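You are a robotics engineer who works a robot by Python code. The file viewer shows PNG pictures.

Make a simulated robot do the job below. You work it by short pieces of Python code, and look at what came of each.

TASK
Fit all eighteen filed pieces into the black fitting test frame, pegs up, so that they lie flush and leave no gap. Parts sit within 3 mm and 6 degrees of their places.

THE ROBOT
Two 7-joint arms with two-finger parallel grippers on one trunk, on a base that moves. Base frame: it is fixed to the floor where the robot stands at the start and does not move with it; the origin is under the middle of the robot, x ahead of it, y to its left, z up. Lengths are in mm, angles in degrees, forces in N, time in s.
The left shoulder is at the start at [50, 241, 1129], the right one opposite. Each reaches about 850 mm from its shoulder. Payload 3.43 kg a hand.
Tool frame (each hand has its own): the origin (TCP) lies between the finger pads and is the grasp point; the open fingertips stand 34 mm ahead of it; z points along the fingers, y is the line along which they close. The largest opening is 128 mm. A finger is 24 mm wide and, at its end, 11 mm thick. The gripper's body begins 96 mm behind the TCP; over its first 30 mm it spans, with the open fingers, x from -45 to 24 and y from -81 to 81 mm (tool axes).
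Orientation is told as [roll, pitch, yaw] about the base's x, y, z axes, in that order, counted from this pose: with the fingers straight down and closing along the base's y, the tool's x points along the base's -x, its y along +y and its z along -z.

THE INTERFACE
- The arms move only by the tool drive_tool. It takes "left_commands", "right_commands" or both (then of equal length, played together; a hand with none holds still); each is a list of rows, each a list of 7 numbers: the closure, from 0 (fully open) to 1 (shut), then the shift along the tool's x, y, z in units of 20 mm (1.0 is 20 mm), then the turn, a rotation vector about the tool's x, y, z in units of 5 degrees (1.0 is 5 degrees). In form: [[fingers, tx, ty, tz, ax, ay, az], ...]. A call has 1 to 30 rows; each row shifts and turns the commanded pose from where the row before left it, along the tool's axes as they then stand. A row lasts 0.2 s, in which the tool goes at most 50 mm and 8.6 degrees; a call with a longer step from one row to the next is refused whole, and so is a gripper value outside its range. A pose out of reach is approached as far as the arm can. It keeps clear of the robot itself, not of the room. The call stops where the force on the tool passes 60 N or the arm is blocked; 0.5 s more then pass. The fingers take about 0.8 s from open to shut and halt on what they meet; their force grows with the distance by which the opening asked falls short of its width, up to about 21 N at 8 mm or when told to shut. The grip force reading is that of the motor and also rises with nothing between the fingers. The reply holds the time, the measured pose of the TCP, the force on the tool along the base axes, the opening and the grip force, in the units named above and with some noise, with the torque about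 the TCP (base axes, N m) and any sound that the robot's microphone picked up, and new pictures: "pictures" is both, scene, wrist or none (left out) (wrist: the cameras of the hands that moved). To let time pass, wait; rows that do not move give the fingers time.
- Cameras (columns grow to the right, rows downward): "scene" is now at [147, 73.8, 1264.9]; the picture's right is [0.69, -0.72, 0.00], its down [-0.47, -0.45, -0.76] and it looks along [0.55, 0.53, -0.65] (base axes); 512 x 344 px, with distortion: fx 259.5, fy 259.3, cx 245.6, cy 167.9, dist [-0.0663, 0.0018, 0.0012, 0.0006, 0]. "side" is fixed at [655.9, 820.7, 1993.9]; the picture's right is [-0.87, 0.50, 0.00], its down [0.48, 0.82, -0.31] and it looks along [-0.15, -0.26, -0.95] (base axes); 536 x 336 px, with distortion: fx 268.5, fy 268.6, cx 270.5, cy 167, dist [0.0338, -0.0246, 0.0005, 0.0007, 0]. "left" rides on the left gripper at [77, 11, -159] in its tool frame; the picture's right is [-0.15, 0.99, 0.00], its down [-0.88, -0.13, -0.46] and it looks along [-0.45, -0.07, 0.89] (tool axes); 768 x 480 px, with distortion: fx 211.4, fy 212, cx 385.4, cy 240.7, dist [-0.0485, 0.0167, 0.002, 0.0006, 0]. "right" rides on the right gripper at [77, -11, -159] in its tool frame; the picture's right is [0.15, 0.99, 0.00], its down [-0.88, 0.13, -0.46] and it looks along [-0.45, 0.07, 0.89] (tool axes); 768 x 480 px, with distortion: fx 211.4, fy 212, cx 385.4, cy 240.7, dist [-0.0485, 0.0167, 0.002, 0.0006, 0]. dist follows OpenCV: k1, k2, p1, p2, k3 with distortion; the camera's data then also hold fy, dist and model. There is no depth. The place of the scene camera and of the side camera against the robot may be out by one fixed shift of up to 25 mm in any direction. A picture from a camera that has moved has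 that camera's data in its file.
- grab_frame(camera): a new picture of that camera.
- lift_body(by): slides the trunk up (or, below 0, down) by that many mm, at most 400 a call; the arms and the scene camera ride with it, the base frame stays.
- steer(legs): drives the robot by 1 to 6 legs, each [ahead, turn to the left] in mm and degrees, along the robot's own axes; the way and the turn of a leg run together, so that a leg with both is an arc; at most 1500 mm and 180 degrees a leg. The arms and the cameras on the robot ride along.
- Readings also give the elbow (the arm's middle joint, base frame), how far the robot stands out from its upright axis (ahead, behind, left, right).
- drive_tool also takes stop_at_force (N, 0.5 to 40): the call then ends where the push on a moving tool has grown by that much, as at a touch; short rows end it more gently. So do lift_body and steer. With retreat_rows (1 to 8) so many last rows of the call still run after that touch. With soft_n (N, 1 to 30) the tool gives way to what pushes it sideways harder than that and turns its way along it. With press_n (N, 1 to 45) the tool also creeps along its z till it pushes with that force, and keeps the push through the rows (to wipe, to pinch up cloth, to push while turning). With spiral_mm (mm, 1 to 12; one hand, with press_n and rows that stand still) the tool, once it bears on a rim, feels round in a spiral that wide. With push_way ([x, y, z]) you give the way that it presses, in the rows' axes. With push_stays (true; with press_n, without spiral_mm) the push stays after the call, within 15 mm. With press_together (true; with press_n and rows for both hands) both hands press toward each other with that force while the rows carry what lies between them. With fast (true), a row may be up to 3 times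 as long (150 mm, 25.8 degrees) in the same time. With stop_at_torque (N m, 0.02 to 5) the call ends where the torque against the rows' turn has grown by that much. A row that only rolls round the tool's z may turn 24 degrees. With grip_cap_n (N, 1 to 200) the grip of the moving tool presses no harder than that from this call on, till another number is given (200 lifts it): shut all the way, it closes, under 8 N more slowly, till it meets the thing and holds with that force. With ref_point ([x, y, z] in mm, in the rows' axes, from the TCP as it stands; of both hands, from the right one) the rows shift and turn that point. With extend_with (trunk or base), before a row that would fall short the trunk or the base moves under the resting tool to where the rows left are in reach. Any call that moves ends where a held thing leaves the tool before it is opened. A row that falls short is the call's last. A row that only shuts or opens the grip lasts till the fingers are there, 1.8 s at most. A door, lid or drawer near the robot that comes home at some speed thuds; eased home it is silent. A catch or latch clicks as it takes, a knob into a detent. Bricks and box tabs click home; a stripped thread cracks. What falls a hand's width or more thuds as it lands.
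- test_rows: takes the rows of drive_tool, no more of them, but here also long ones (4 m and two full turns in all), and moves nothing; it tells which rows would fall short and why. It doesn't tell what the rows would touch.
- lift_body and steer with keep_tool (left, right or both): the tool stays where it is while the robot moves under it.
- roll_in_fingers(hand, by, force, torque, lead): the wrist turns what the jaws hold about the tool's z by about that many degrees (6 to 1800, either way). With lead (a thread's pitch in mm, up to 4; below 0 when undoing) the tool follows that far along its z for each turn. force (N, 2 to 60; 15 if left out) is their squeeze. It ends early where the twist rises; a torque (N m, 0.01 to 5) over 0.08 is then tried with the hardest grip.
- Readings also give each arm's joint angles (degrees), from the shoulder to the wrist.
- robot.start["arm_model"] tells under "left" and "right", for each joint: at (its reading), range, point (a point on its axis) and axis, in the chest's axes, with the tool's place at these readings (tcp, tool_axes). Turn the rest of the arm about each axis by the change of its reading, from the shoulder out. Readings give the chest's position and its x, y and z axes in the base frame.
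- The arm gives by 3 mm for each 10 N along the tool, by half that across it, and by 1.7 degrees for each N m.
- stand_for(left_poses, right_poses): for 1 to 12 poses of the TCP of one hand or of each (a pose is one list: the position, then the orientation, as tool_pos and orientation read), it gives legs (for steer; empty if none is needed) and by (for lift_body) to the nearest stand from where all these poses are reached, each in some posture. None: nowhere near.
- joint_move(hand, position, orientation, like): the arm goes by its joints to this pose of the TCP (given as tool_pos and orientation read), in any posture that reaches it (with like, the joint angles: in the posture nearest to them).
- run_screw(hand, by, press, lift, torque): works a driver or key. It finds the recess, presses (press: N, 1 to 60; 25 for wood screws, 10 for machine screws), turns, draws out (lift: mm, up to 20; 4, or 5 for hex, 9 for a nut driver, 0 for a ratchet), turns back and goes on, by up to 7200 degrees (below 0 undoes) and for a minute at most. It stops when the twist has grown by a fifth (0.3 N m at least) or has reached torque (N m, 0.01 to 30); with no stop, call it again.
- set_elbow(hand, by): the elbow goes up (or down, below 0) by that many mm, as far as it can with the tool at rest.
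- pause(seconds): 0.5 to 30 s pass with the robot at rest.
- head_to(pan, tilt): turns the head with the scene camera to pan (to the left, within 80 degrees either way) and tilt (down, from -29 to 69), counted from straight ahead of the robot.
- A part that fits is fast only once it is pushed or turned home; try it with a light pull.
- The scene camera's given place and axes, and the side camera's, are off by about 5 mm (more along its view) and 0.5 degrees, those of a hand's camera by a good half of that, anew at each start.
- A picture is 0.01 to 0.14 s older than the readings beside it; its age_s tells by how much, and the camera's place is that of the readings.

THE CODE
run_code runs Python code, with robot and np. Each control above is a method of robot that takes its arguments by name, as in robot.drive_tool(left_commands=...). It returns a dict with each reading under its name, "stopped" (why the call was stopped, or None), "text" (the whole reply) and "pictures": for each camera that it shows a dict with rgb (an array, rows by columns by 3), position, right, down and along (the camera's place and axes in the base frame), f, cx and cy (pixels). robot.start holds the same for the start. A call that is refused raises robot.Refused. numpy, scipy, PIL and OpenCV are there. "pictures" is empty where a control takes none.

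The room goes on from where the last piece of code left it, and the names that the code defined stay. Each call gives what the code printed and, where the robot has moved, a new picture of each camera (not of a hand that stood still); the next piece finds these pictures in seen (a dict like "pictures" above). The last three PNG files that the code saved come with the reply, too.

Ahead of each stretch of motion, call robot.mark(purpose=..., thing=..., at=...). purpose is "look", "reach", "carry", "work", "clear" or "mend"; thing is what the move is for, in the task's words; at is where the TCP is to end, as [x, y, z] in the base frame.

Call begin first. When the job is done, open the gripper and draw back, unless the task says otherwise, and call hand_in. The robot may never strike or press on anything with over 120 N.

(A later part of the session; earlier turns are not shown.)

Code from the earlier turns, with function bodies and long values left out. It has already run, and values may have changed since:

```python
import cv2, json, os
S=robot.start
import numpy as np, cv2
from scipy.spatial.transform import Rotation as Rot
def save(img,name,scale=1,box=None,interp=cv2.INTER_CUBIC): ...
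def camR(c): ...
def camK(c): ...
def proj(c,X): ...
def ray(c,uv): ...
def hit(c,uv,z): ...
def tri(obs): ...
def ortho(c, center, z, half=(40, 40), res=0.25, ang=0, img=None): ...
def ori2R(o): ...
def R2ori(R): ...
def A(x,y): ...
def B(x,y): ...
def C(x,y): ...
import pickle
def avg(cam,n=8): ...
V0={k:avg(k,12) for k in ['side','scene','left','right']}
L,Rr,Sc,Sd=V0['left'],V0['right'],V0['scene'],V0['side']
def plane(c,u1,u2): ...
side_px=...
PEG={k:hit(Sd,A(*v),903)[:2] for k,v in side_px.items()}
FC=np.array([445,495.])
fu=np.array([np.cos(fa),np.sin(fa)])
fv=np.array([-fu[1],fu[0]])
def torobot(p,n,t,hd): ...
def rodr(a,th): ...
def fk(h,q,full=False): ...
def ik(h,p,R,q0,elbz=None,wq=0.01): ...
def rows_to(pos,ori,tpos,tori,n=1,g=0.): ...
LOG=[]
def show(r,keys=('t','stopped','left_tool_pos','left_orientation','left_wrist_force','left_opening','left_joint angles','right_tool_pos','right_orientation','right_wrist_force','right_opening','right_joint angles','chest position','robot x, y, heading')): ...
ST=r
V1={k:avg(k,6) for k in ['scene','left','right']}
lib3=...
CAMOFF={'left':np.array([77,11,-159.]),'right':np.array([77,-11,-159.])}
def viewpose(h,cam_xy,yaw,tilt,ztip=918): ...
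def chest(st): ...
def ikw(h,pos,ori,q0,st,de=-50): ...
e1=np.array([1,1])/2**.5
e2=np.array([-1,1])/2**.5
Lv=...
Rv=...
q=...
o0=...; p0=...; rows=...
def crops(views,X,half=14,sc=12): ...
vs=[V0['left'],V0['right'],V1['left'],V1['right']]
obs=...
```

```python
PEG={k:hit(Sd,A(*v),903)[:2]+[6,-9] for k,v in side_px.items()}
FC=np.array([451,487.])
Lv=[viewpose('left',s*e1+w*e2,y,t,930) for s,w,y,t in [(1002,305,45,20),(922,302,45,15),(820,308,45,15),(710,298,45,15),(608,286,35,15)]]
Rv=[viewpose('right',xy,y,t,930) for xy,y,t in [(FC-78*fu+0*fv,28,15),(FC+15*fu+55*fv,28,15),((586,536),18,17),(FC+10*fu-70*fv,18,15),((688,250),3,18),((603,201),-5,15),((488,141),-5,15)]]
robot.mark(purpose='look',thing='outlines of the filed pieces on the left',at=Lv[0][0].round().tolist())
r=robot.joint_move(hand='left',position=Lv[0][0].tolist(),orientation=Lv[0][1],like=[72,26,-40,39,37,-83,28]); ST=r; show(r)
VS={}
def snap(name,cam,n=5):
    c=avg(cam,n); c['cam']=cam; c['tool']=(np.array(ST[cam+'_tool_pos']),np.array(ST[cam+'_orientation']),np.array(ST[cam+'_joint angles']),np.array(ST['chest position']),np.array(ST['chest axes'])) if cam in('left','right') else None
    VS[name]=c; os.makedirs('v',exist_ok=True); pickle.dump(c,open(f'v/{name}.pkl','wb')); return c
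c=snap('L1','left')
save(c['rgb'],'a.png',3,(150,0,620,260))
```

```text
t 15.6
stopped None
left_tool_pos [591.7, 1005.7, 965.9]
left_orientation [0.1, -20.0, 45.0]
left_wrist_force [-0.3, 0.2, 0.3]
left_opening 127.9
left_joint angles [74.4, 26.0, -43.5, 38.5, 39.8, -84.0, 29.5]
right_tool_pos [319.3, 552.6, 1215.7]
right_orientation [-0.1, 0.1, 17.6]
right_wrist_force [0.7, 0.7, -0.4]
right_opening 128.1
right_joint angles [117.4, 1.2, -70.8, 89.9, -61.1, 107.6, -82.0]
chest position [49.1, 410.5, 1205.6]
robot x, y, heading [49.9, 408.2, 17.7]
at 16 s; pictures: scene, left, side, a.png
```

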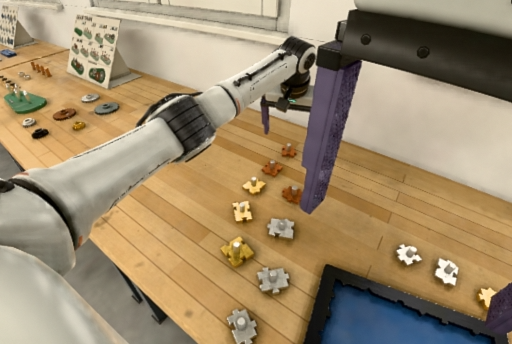

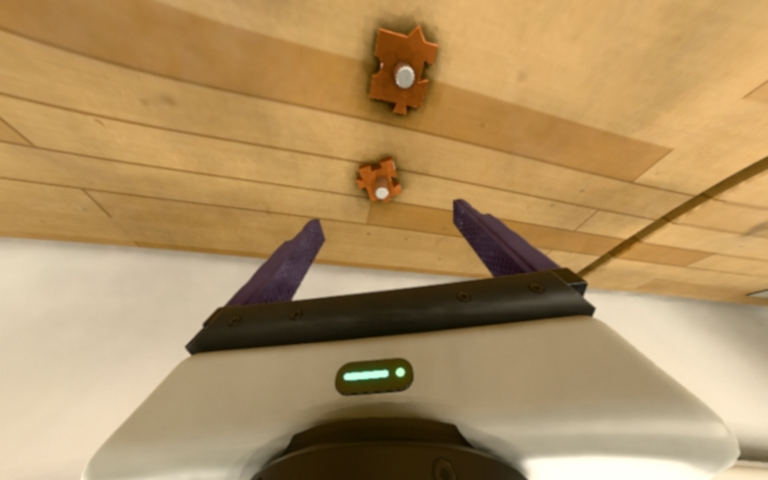

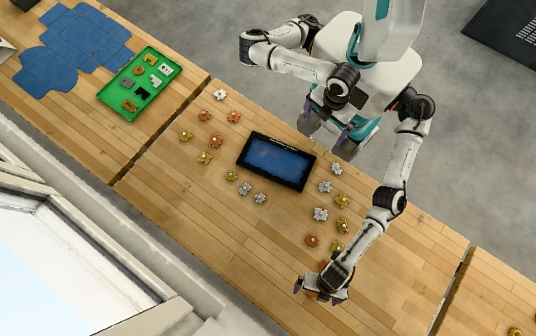

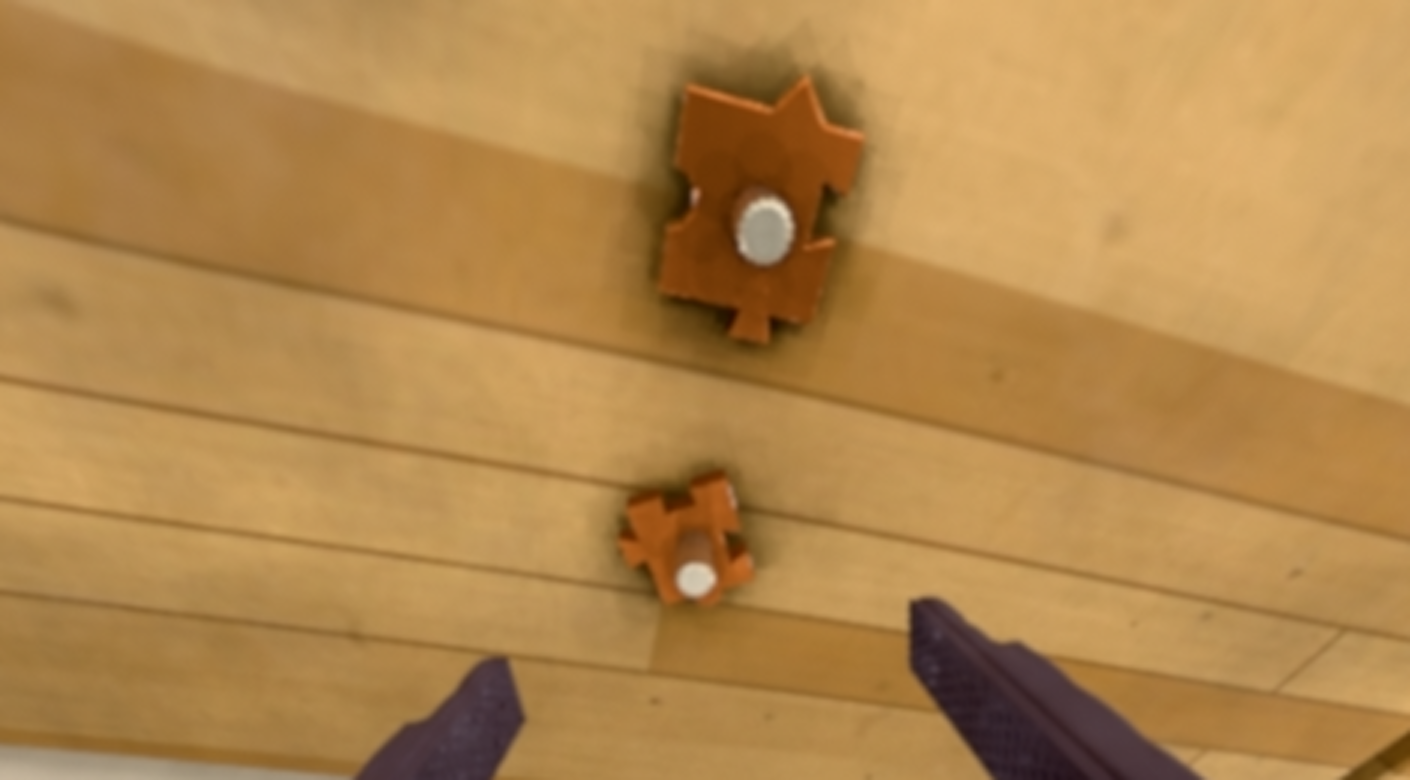

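```python
lib4=r'''
def cur(h): return np.array(ST[h+'_tool_pos'],float),ori2R(ST[h+'_orientation'])
def poses2rows(poses,gs):
    rows=[]
    for (p0,Ra),(p1,Rb),g in zip(poses[:-1],poses[1:],gs):
        rows.append([float(g)]+(Ra.T@(p1-p0)/20).tolist()+(np.degrees(Rot.from_matrix(Ra.T@Rb).as_rotvec())/5).tolist())
    return rows
def ease(n,ramp=1.5):
    t=(np.arange(n)+0.5); w=np.minimum(1,np.minimum(t,n-t)/ramp); return np.r_[0,np.cumsum(w)/w.sum()]
def nrows(dist,ang,v=42,w=8.0,ramp=1.5):
    for n in range(1,60):
        m=np.diff(ease(n,ramp)).max()
        if m*dist<=v and m*ang<=w: return n
def line(a,b,n=None):
    rv=Rot.from_matrix(a[1].T@b[1]).as_rotvec()
    if n is None: n=nrows(np.linalg.norm(b[0]-a[0]),np.degrees(np.linalg.norm(rv)))
    return [(a[0]+(b[0]-a[0])*s,a[1]@Rot.from_rotvec(rv*s).as_matrix()) for s in ease(n)]
def drive(**kw):
    global ST
    r=robot.drive_tool(**kw); ST=r; LOG.append({k:v for k,v in r.items() if k!='pictures'})
    if r['stopped']: print('STOPPED',r['stopped'])
    return r
def goto2(lt=None,rt=None,gl=0.,gr=0.):
    T={h:(np.array(t[0],float),ori2R(t[1])) for h,t in (('left',lt),('right',rt)) if t is not None}
    n=max(len(line(cur(h),T[h]))-1 for h in T)
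    return drive(**{h+'_commands':poses2rows(line(cur(h),T[h],n),[gl if h=='left' else gr]*n) for h in T})
def extra(r):
    known=('t:','left_','right_','trunk travel','robot x','stands out','chest','head pan')
    return [l for l in r['text'].split('\n') if not l.startswith(known)]
'''
open('lib4.py','w').write(lib4); exec(lib4)
for i in range(7):
    lt=Lv[i+1] if i<4 else None
    robot.mark(purpose='look',thing='outlines of the frame and the filed pieces',at=Rv[i][0].round().tolist())
    r=goto2(lt,Rv[i])
    print(i,r['t'],extra(r),np.array(r['right_tool_pos'])-Rv[i][0],r['right_orientation'],r['right_joint angles'],r['chest position'])
    snap(f'R{i+1}','right')
    if lt is not None:
        print('   L',np.array(r['left_tool_pos'])-lt[0],r['left_orientation'],r['left_joint angles']); snap(f'L{i+2}','left')
    if r['stopped']: break
save(np.vstack([VS[f'L{i}']['rgb'][:200,100:668] for i in (2,3,4,5)]),'a.png',2)
save(np.vstack([VS[f'R{i}']['rgb'][:230,50:718] for i in (1,2,3,4)]),'b.png',2)
save(np.vstack([VS[f'R{i}']['rgb'][:200,100:668] for i in (5,6,7)]),'c.png',2)
```

```text
0 18.0 ["left joints allow a turn about the tool's z of: [220.0, -180.0]", "right joints allow a turn about the tool's z of: [290.0, -70.0]"] [-0.64  -0.255  1.453] [0.0, -15.2, 28.0] [96.5, 23.3, -100.0, 110.0, -102.0, 77.6, -101.7] [48.7, 411.1, 1212.1]
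   L [-2.275  1.388  0.153] [-0.3, -14.9, 45.2] [60.0, 34.4, -36.6, 71.3, 42.4, -100.6, 42.4]
1 19.2 ["left joints allow a turn about the tool's z of: [240.0, -120.0]", "right joints allow a turn about the tool's z of: [290.0, -50.0]"] [ 3.185 -0.037  2.053] [0.0, -14.8, 28.0] [94.3, 5.8, -98.0, 81.0, -98.4, 77.0, -113.4] [50.0, 409.5, 1207.1]
   L [ 0.492 -0.129  0.753] [0.2, -15.3, 45.0] [53.9, 45.8, -42.5, 100.5, 53.1, -106.0, 62.5]
2 21.0 ["left joints allow a turn about the tool's z of: [260.0, -90.0]", "right joints allow a turn about the tool's z of: [310.0, -30.0]"] [-0.444  0.018 -0.923] [0.2, -17.1, 18.0] [90.5, -2.0, -96.7, 38.9, -95.8, 73.2, -137.7] [49.9, 409.5, 1207.3]
   L [-1.497 -0.476 -0.547] [0.0, -15.0, 44.6] [58.9, 53.4, -56.8, 123.5, 63.2, -105.3, 86.1]
3 22.5 ["left joints allow a turn about the tool's z of: [280.0, -70.0]", "right joints allow a turn about the tool's z of: [290.0, -50.0]"] [ 0.135  0.119 -1.247] [-0.1, -15.3, 18.1] [95.8, 25.4, -101.0, 89.4, -98.7, 74.9, -114.5] [49.3, 410.4, 1209.7]
   L [ 1.967 -1.807  0.753] [0.0, -15.3, 35.1] [71.4, 47.4, -74.3, 138.1, 67.8, -104.1, 102.7]
4 24.7 ["right joints allow a turn about the tool's z of: [320.0, -20.0]"] [-4.822 -3.689  0.356] [-0.1, -17.8, 3.0] [91.7, 35.9, -97.9, 51.3, -93.9, 70.2, -148.3] [49.2, 410.3, 1209.7]
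5 26.0 ["right joints allow a turn about the tool's z of: [300.0, -40.0]"] [2.952 2.611 1.053] [0.1, -15.0, -5.2] [94.5, 55.1, -99.6, 80.6, -97.9, 74.6, -130.1] [49.3, 410.3, 1209.7]
6 27.4 ["right joints allow a turn about the tool's z of: [290.0, -40.0]"] [ 2.752 -0.689 -0.247] [0.2, -15.0, -5.2] [93.3, 78.9, -98.2, 110.8, -103.7, 76.5, -123.3] [49.2, 410.2, 1217.3]
at 27 s; pictures: scene, right, left, side, a.png, b.png, c.png
```

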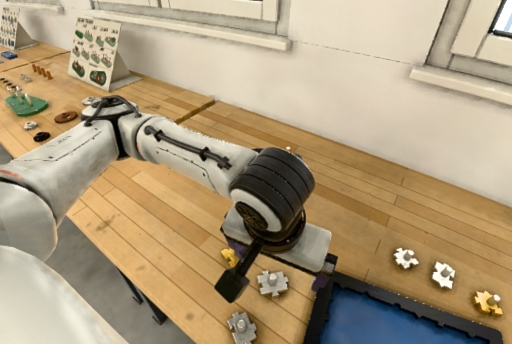

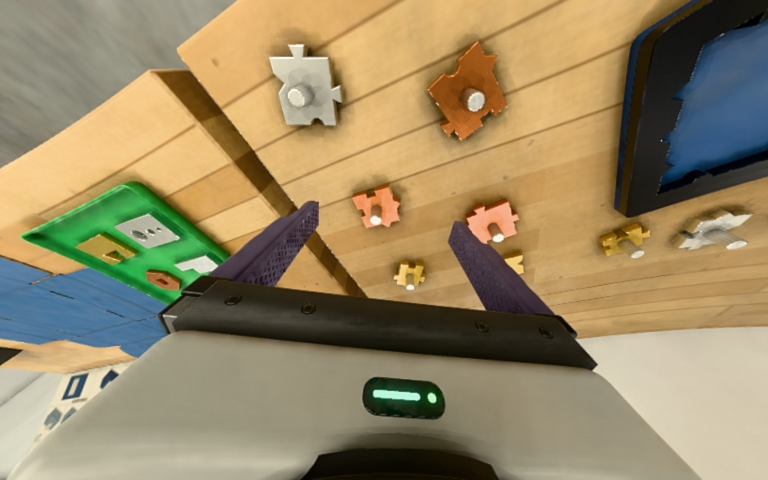

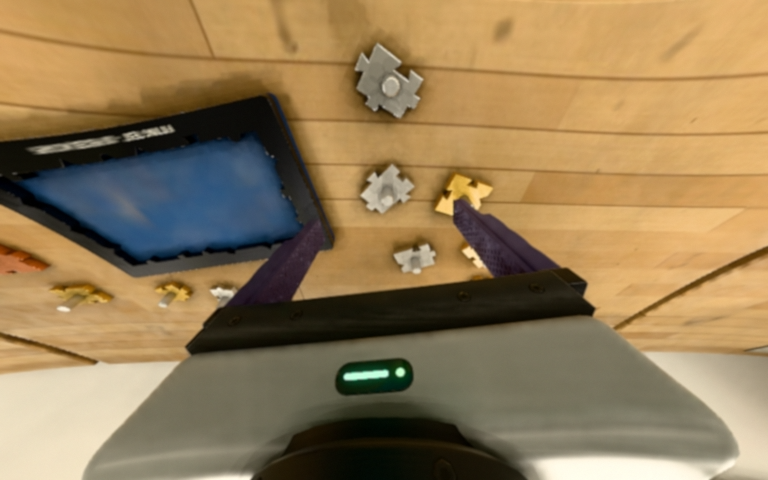

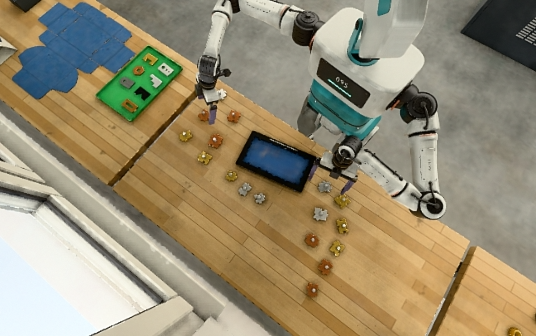

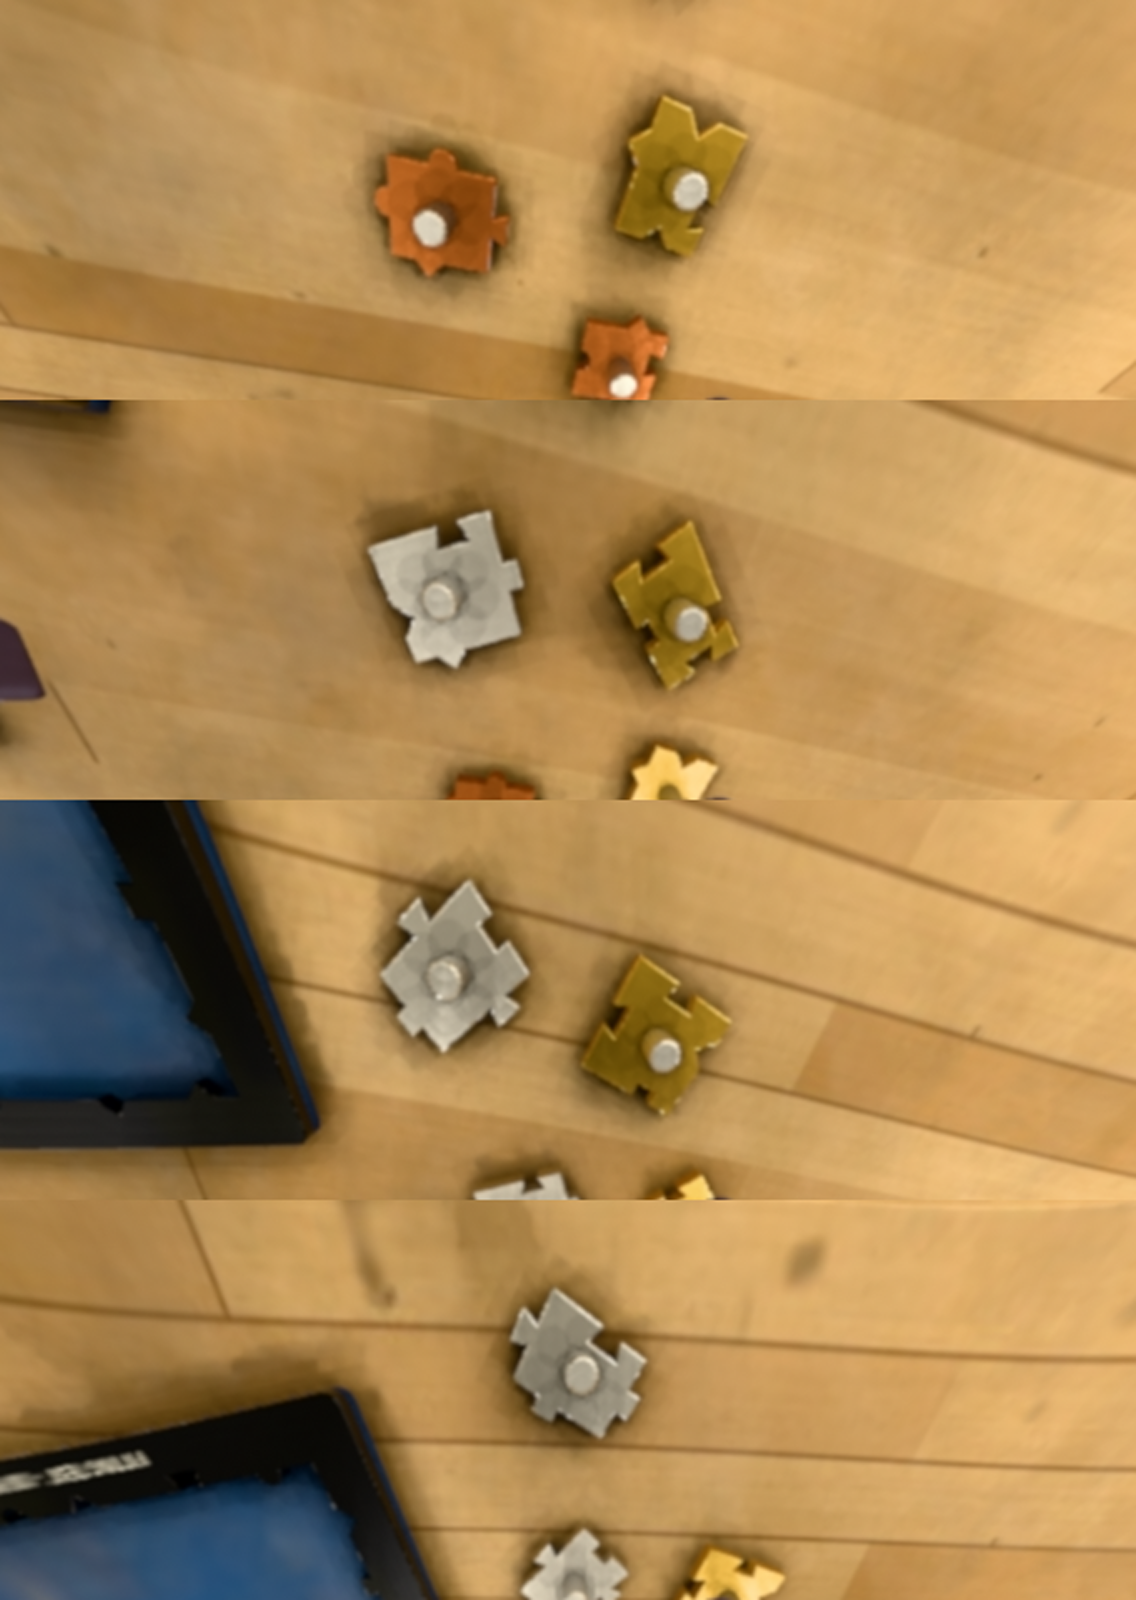

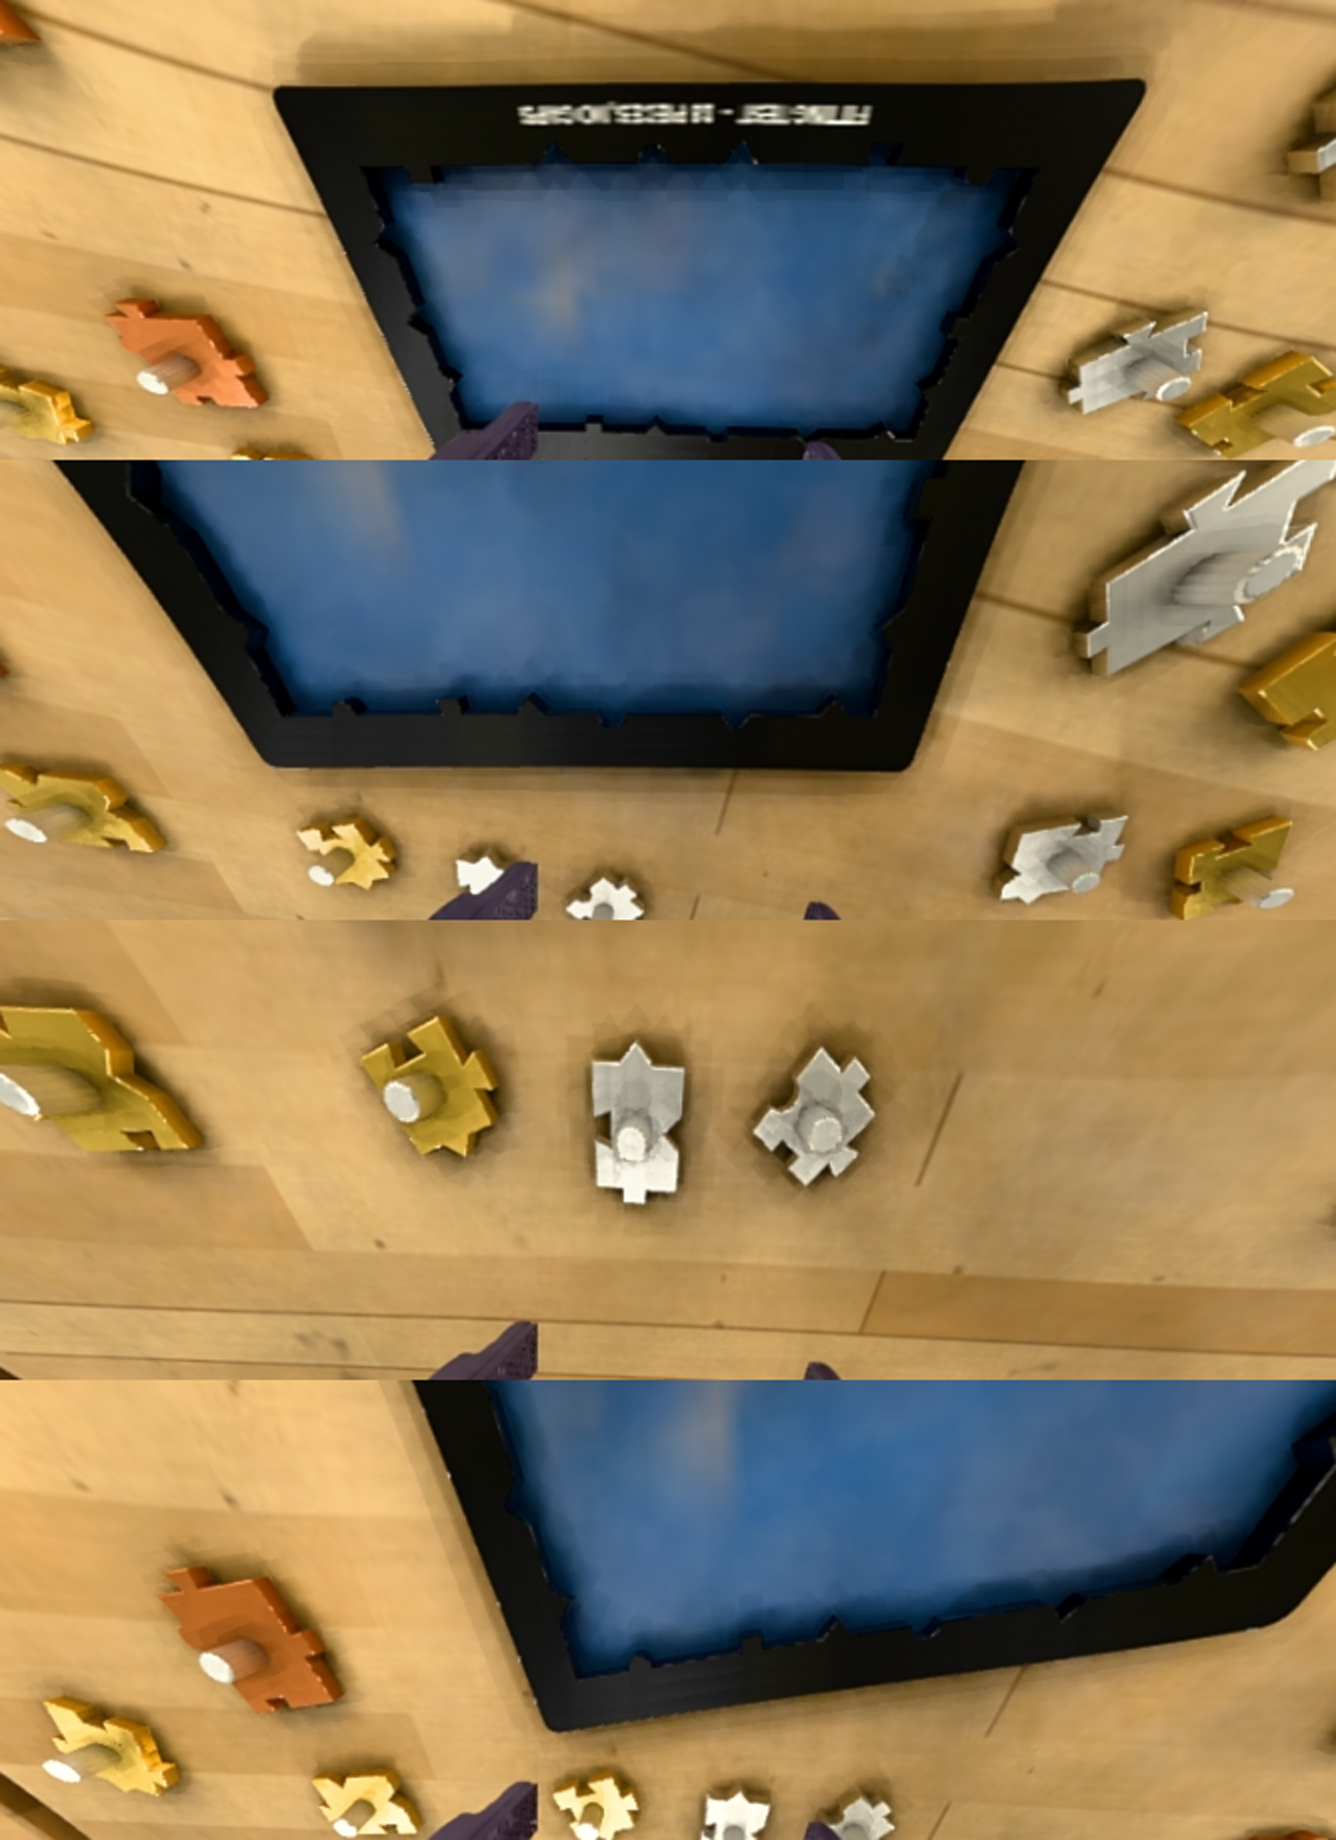

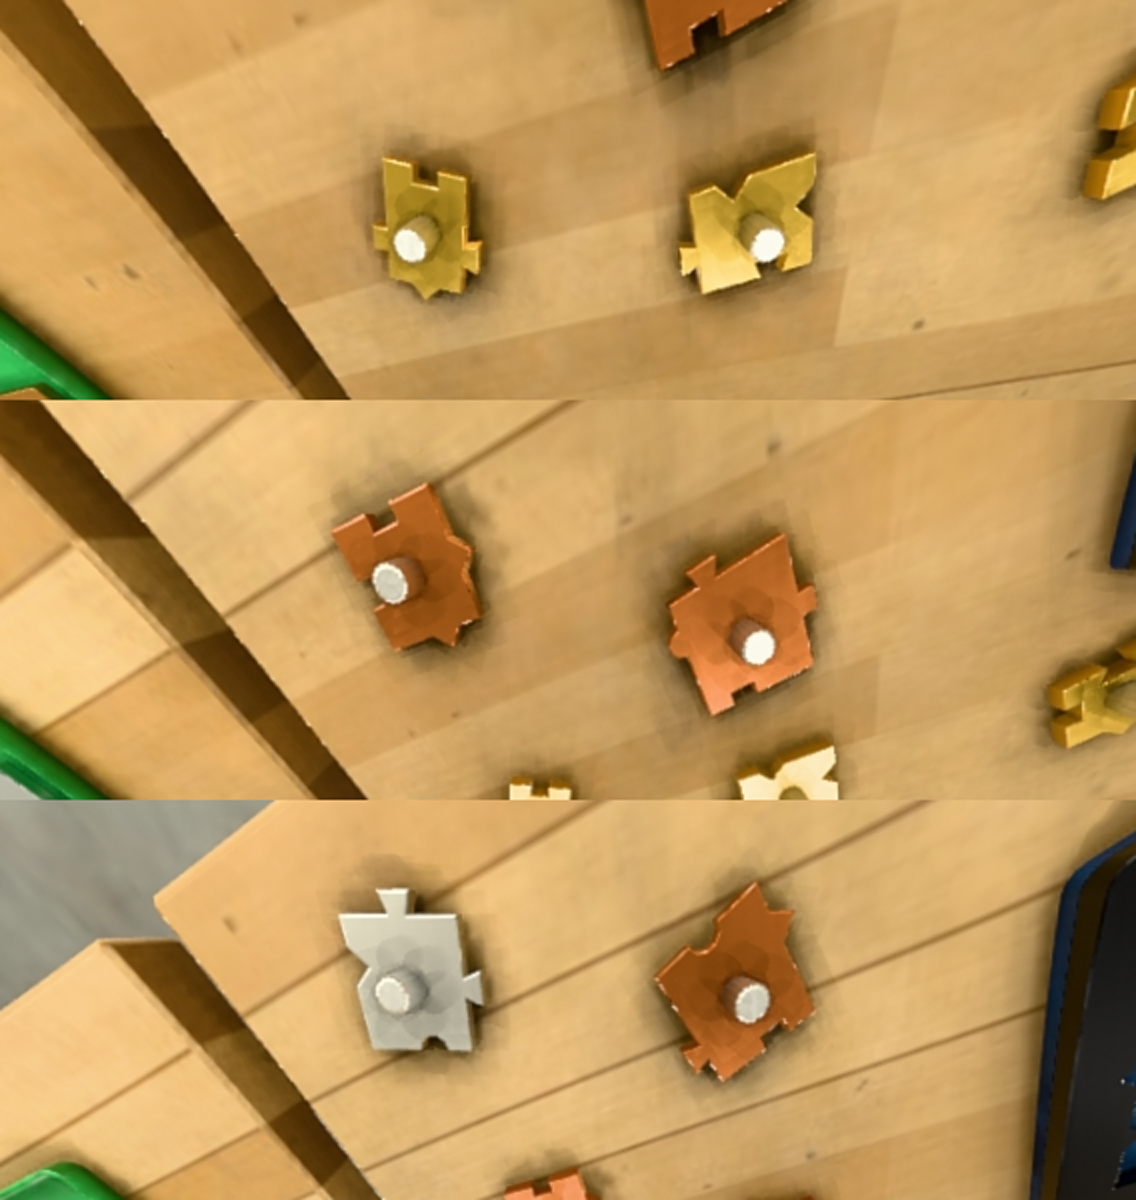

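```python
BEST={'a':'L5','b':'L4','c':'L4','d':'L3','e':'L3','f':'L2','g':'L2','h':'L1','i':'L1','j':'R3','k':'R3','l':'R3','m':'R5','o':'R5','n':'R6','q':'R6','p':'R7','r':'R7'}
def tile(ims,nc):
    h,w=ims[0].shape[:2]; ims=list(ims)+[np.zeros_like(ims[0])]*((-len(ims))%nc)
    return np.vstack([np.hstack(ims[i:i+nc]) for i in range(0,len(ims),nc)])
def lab(im,s,col=(0,0,255)):
    im=np.clip(im,0,255).astype(np.uint8).copy(); cv2.putText(im,s,(5,22),0,0.8,col,2); return im
ims=[lab(ortho(VS[BEST[k]],PEG[k],892,(40,40),0.16),k) for k in sorted(BEST)]
save(tile(ims[:9],3),'a.png'); save(tile(ims[9:],3),'b.png')
# row composition
prev=(np.array([319.3,552.6,1215.7]),ori2R([-0.1,0.1,17.6]))
for i,lg in enumerate(LOG):
    T=(Rv[i][0],ori2R(Rv[i][1])); out=[]
    n=len(line(prev,T))-1
    rows=poses2rows(line(prev,T,n),[0]*n)
    for fr in (0,0.5,1):
        p,R=prev[0].copy(),prev[1].copy()
        for w in rows:
            rv=np.radians(np.array(w[4:])*5); p=p+R@Rot.from_rotvec(rv*fr).as_matrix()@np.array(w[1:4])*20; R=R@Rot.from_rotvec(rv).as_matrix()
        out.append((np.array(lg['right_tool_pos'])-p).round(1))
    c=VS[f'R{i+1}']; Rm=ori2R(lg['right_orientation'])
    ch,Rc=chest(lg); T_,R_=fk('right',lg['right_joint angles'])
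    print(i,n,out,'cam',Rm.T@(c['position']-lg['right_tool_pos']),'fk',ch+Rc@T_-lg['right_tool_pos'])
    prev=(np.array(lg['right_tool_pos']),Rm)
```

```text
0 9 [array([-0.6, -0.3,  1.5]), array([-4.8, -3.7, -0.8]), array([-9. , -7.2, -3. ])] cam [  76.532  -12.135 -159.34 ] fk [-0.457  0.981  0.869]
1 4 [array([ 3.2, -0. ,  2.1]), array([ 3.2, -0. ,  2.1]), array([ 3.2, -0. ,  2.1])] cam [  76.759  -10.338 -156.19 ] fk [ 0.603 -0.126 -1.921]
2 6 [array([-0.4,  0. , -0.9]), array([-0.1,  2.8, -1.5]), array([ 0.4,  5.6, -2. ])] cam [  77.167  -12.44  -159.064] fk [-0.314 -0.051 -1.034]
3 5 [array([ 0.1,  0.1, -1.2]), array([ 0.1,  0.1, -1.8]), array([ 0.1,  0.1, -2.3])] cam [  76.631  -11.514 -158.002] fk [-0.794 -0.506  0.664]
4 9 [array([-4.8, -3.7,  0.4]), array([-1.3, -0.4, -0.1]), array([ 2.2,  2.8, -0.5])] cam [  75.361  -10.309 -157.773] fk [-0.087  1.435  1.924]
5 4 [array([3. , 2.6, 1.1]), array([4.3, 0.7, 0.4]), array([ 5.5, -1.2, -0.2])] cam [  77.602  -11.137 -156.434] fk [-0.54   0.741 -0.365]
6 5 [array([ 2.8, -0.7, -0.2]), array([ 2.7, -0.6, -0.3]), array([ 2.7, -0.6, -0.3])] cam [  77.019   -9.621 -157.121] fk [-0.408  0.958 -0.416]
at 27 s; pictures: a.png, b.png
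```

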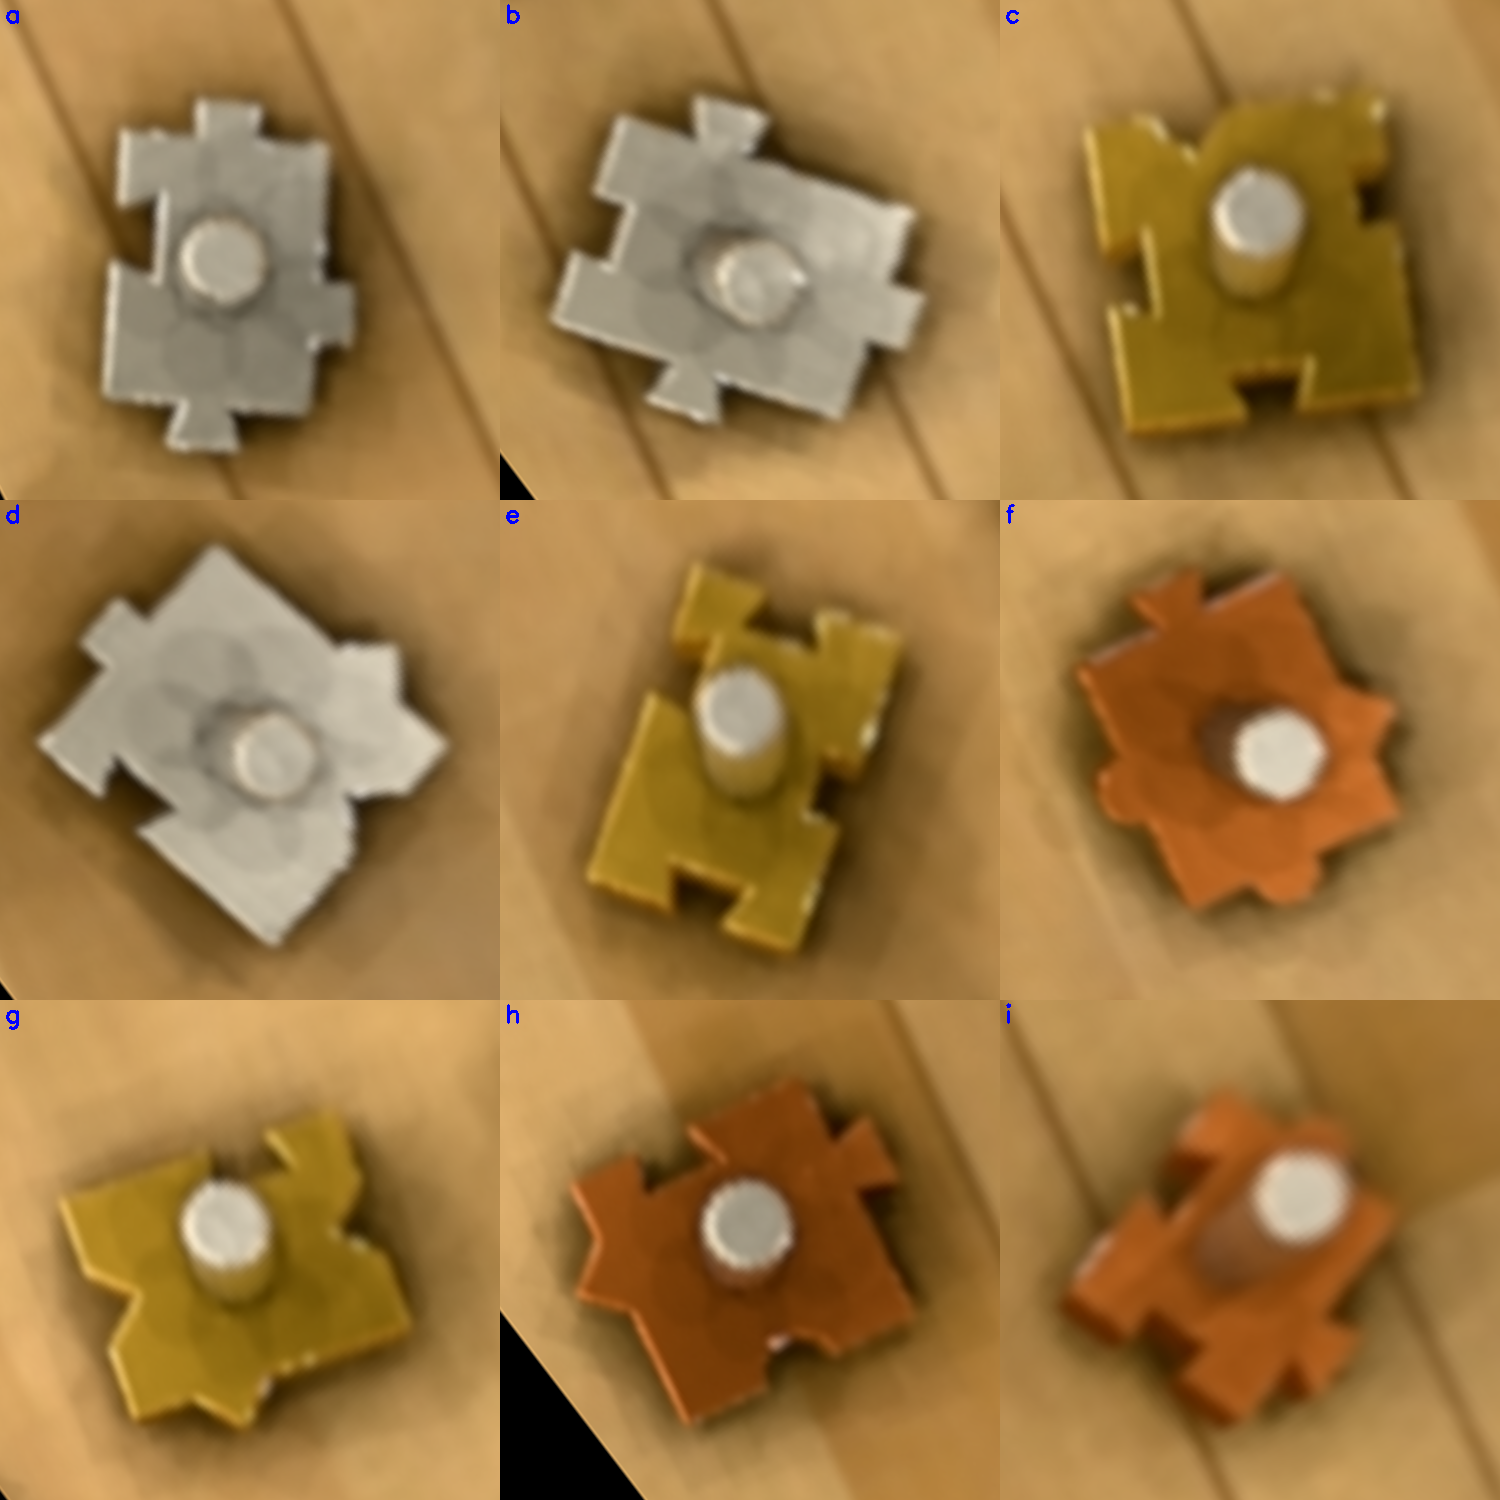

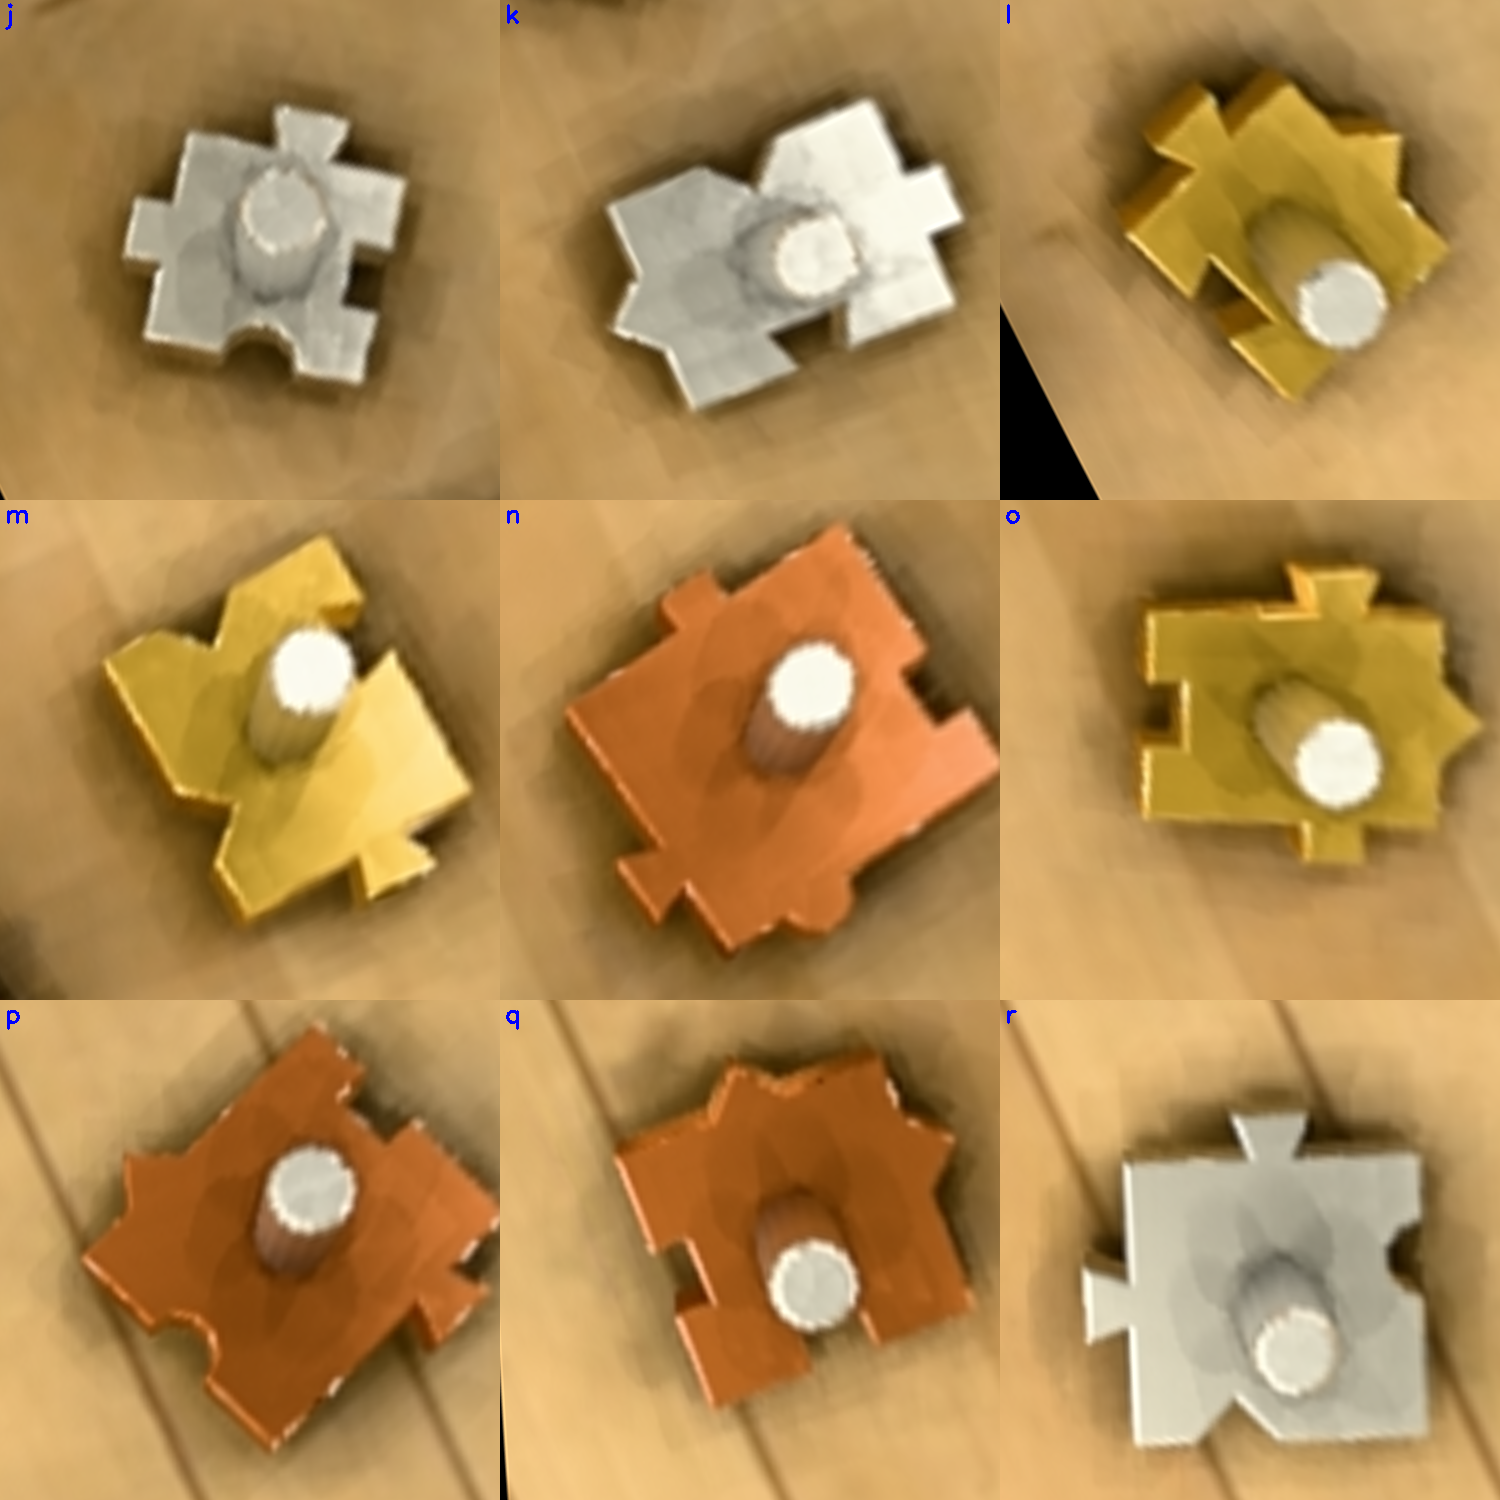

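```python
def gam(im,g=0.45): return 255*(np.clip(im,0,255)/255)**g
for nm,f in (('R1','a.png'),('R2','b.png'),('R4','c.png')):
    save(gam(ortho(VS[nm],FC,897,(165,100),0.2,ang=35.5-90)),f)
# commanded pose check
cmd=(np.array([319.3,552.6,1215.7]),ori2R([-0.1,0.1,17.6])); prev=cmd
for i,lg in enumerate(LOG):
    T=(Rv[i][0],ori2R(Rv[i][1])); n=len(line(prev,T))-1
    p,R=cmd[0].copy(),cmd[1].copy()
    for w in poses2rows(line(prev,T,n),[0]*n):
        p=p+R@np.array(w[1:4])*20; R=R@Rot.from_rotvec(np.radians(np.array(w[4:])*5)).as_matrix()
    cmd=(p,R); c=VS[f'R{i+1}']
    prev=(np.array(lg['right_tool_pos']),ori2R(lg['right_orientation']))
    print(i,(prev[0]-p).round(1),(np.array(lg['right_orientation'])-R2ori(R)).round(2),(c['position']-p-R@CAMOFF['right']).round(1))
```

```text
0 [-0.6 -0.3  1.5] [-0.  -0.2  0. ] [-0.2 -1.3  1.5]
1 [ 2.6 -0.3  3.8] [ 0. -0.  0.] [3.1 0.7 1.1]
2 [ 2.1 -0.3  2.9] [ 0.2 -0.1  0. ] [ 2.4 -2.3  2.6]
3 [ 2.3 -0.2  1.2] [ 0.1  -0.4   0.11] [ 2.4 -1.3 -0.5]
4 [-2.  -3.5  2. ] [ 0.11 -0.16  0.07] [-0.4 -3.1  1. ]
5 [ 1.1 -1.   2.7] [ 0.23 -0.15 -0.13] [ 0.8 -1.5 -0.3]
6 [ 3.8 -1.5  1.9] [ 0.43 -0.15 -0.33] [ 3.9 -0.7 -0.3]
at 27 s; pictures: a.png, b.png, c.png
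```

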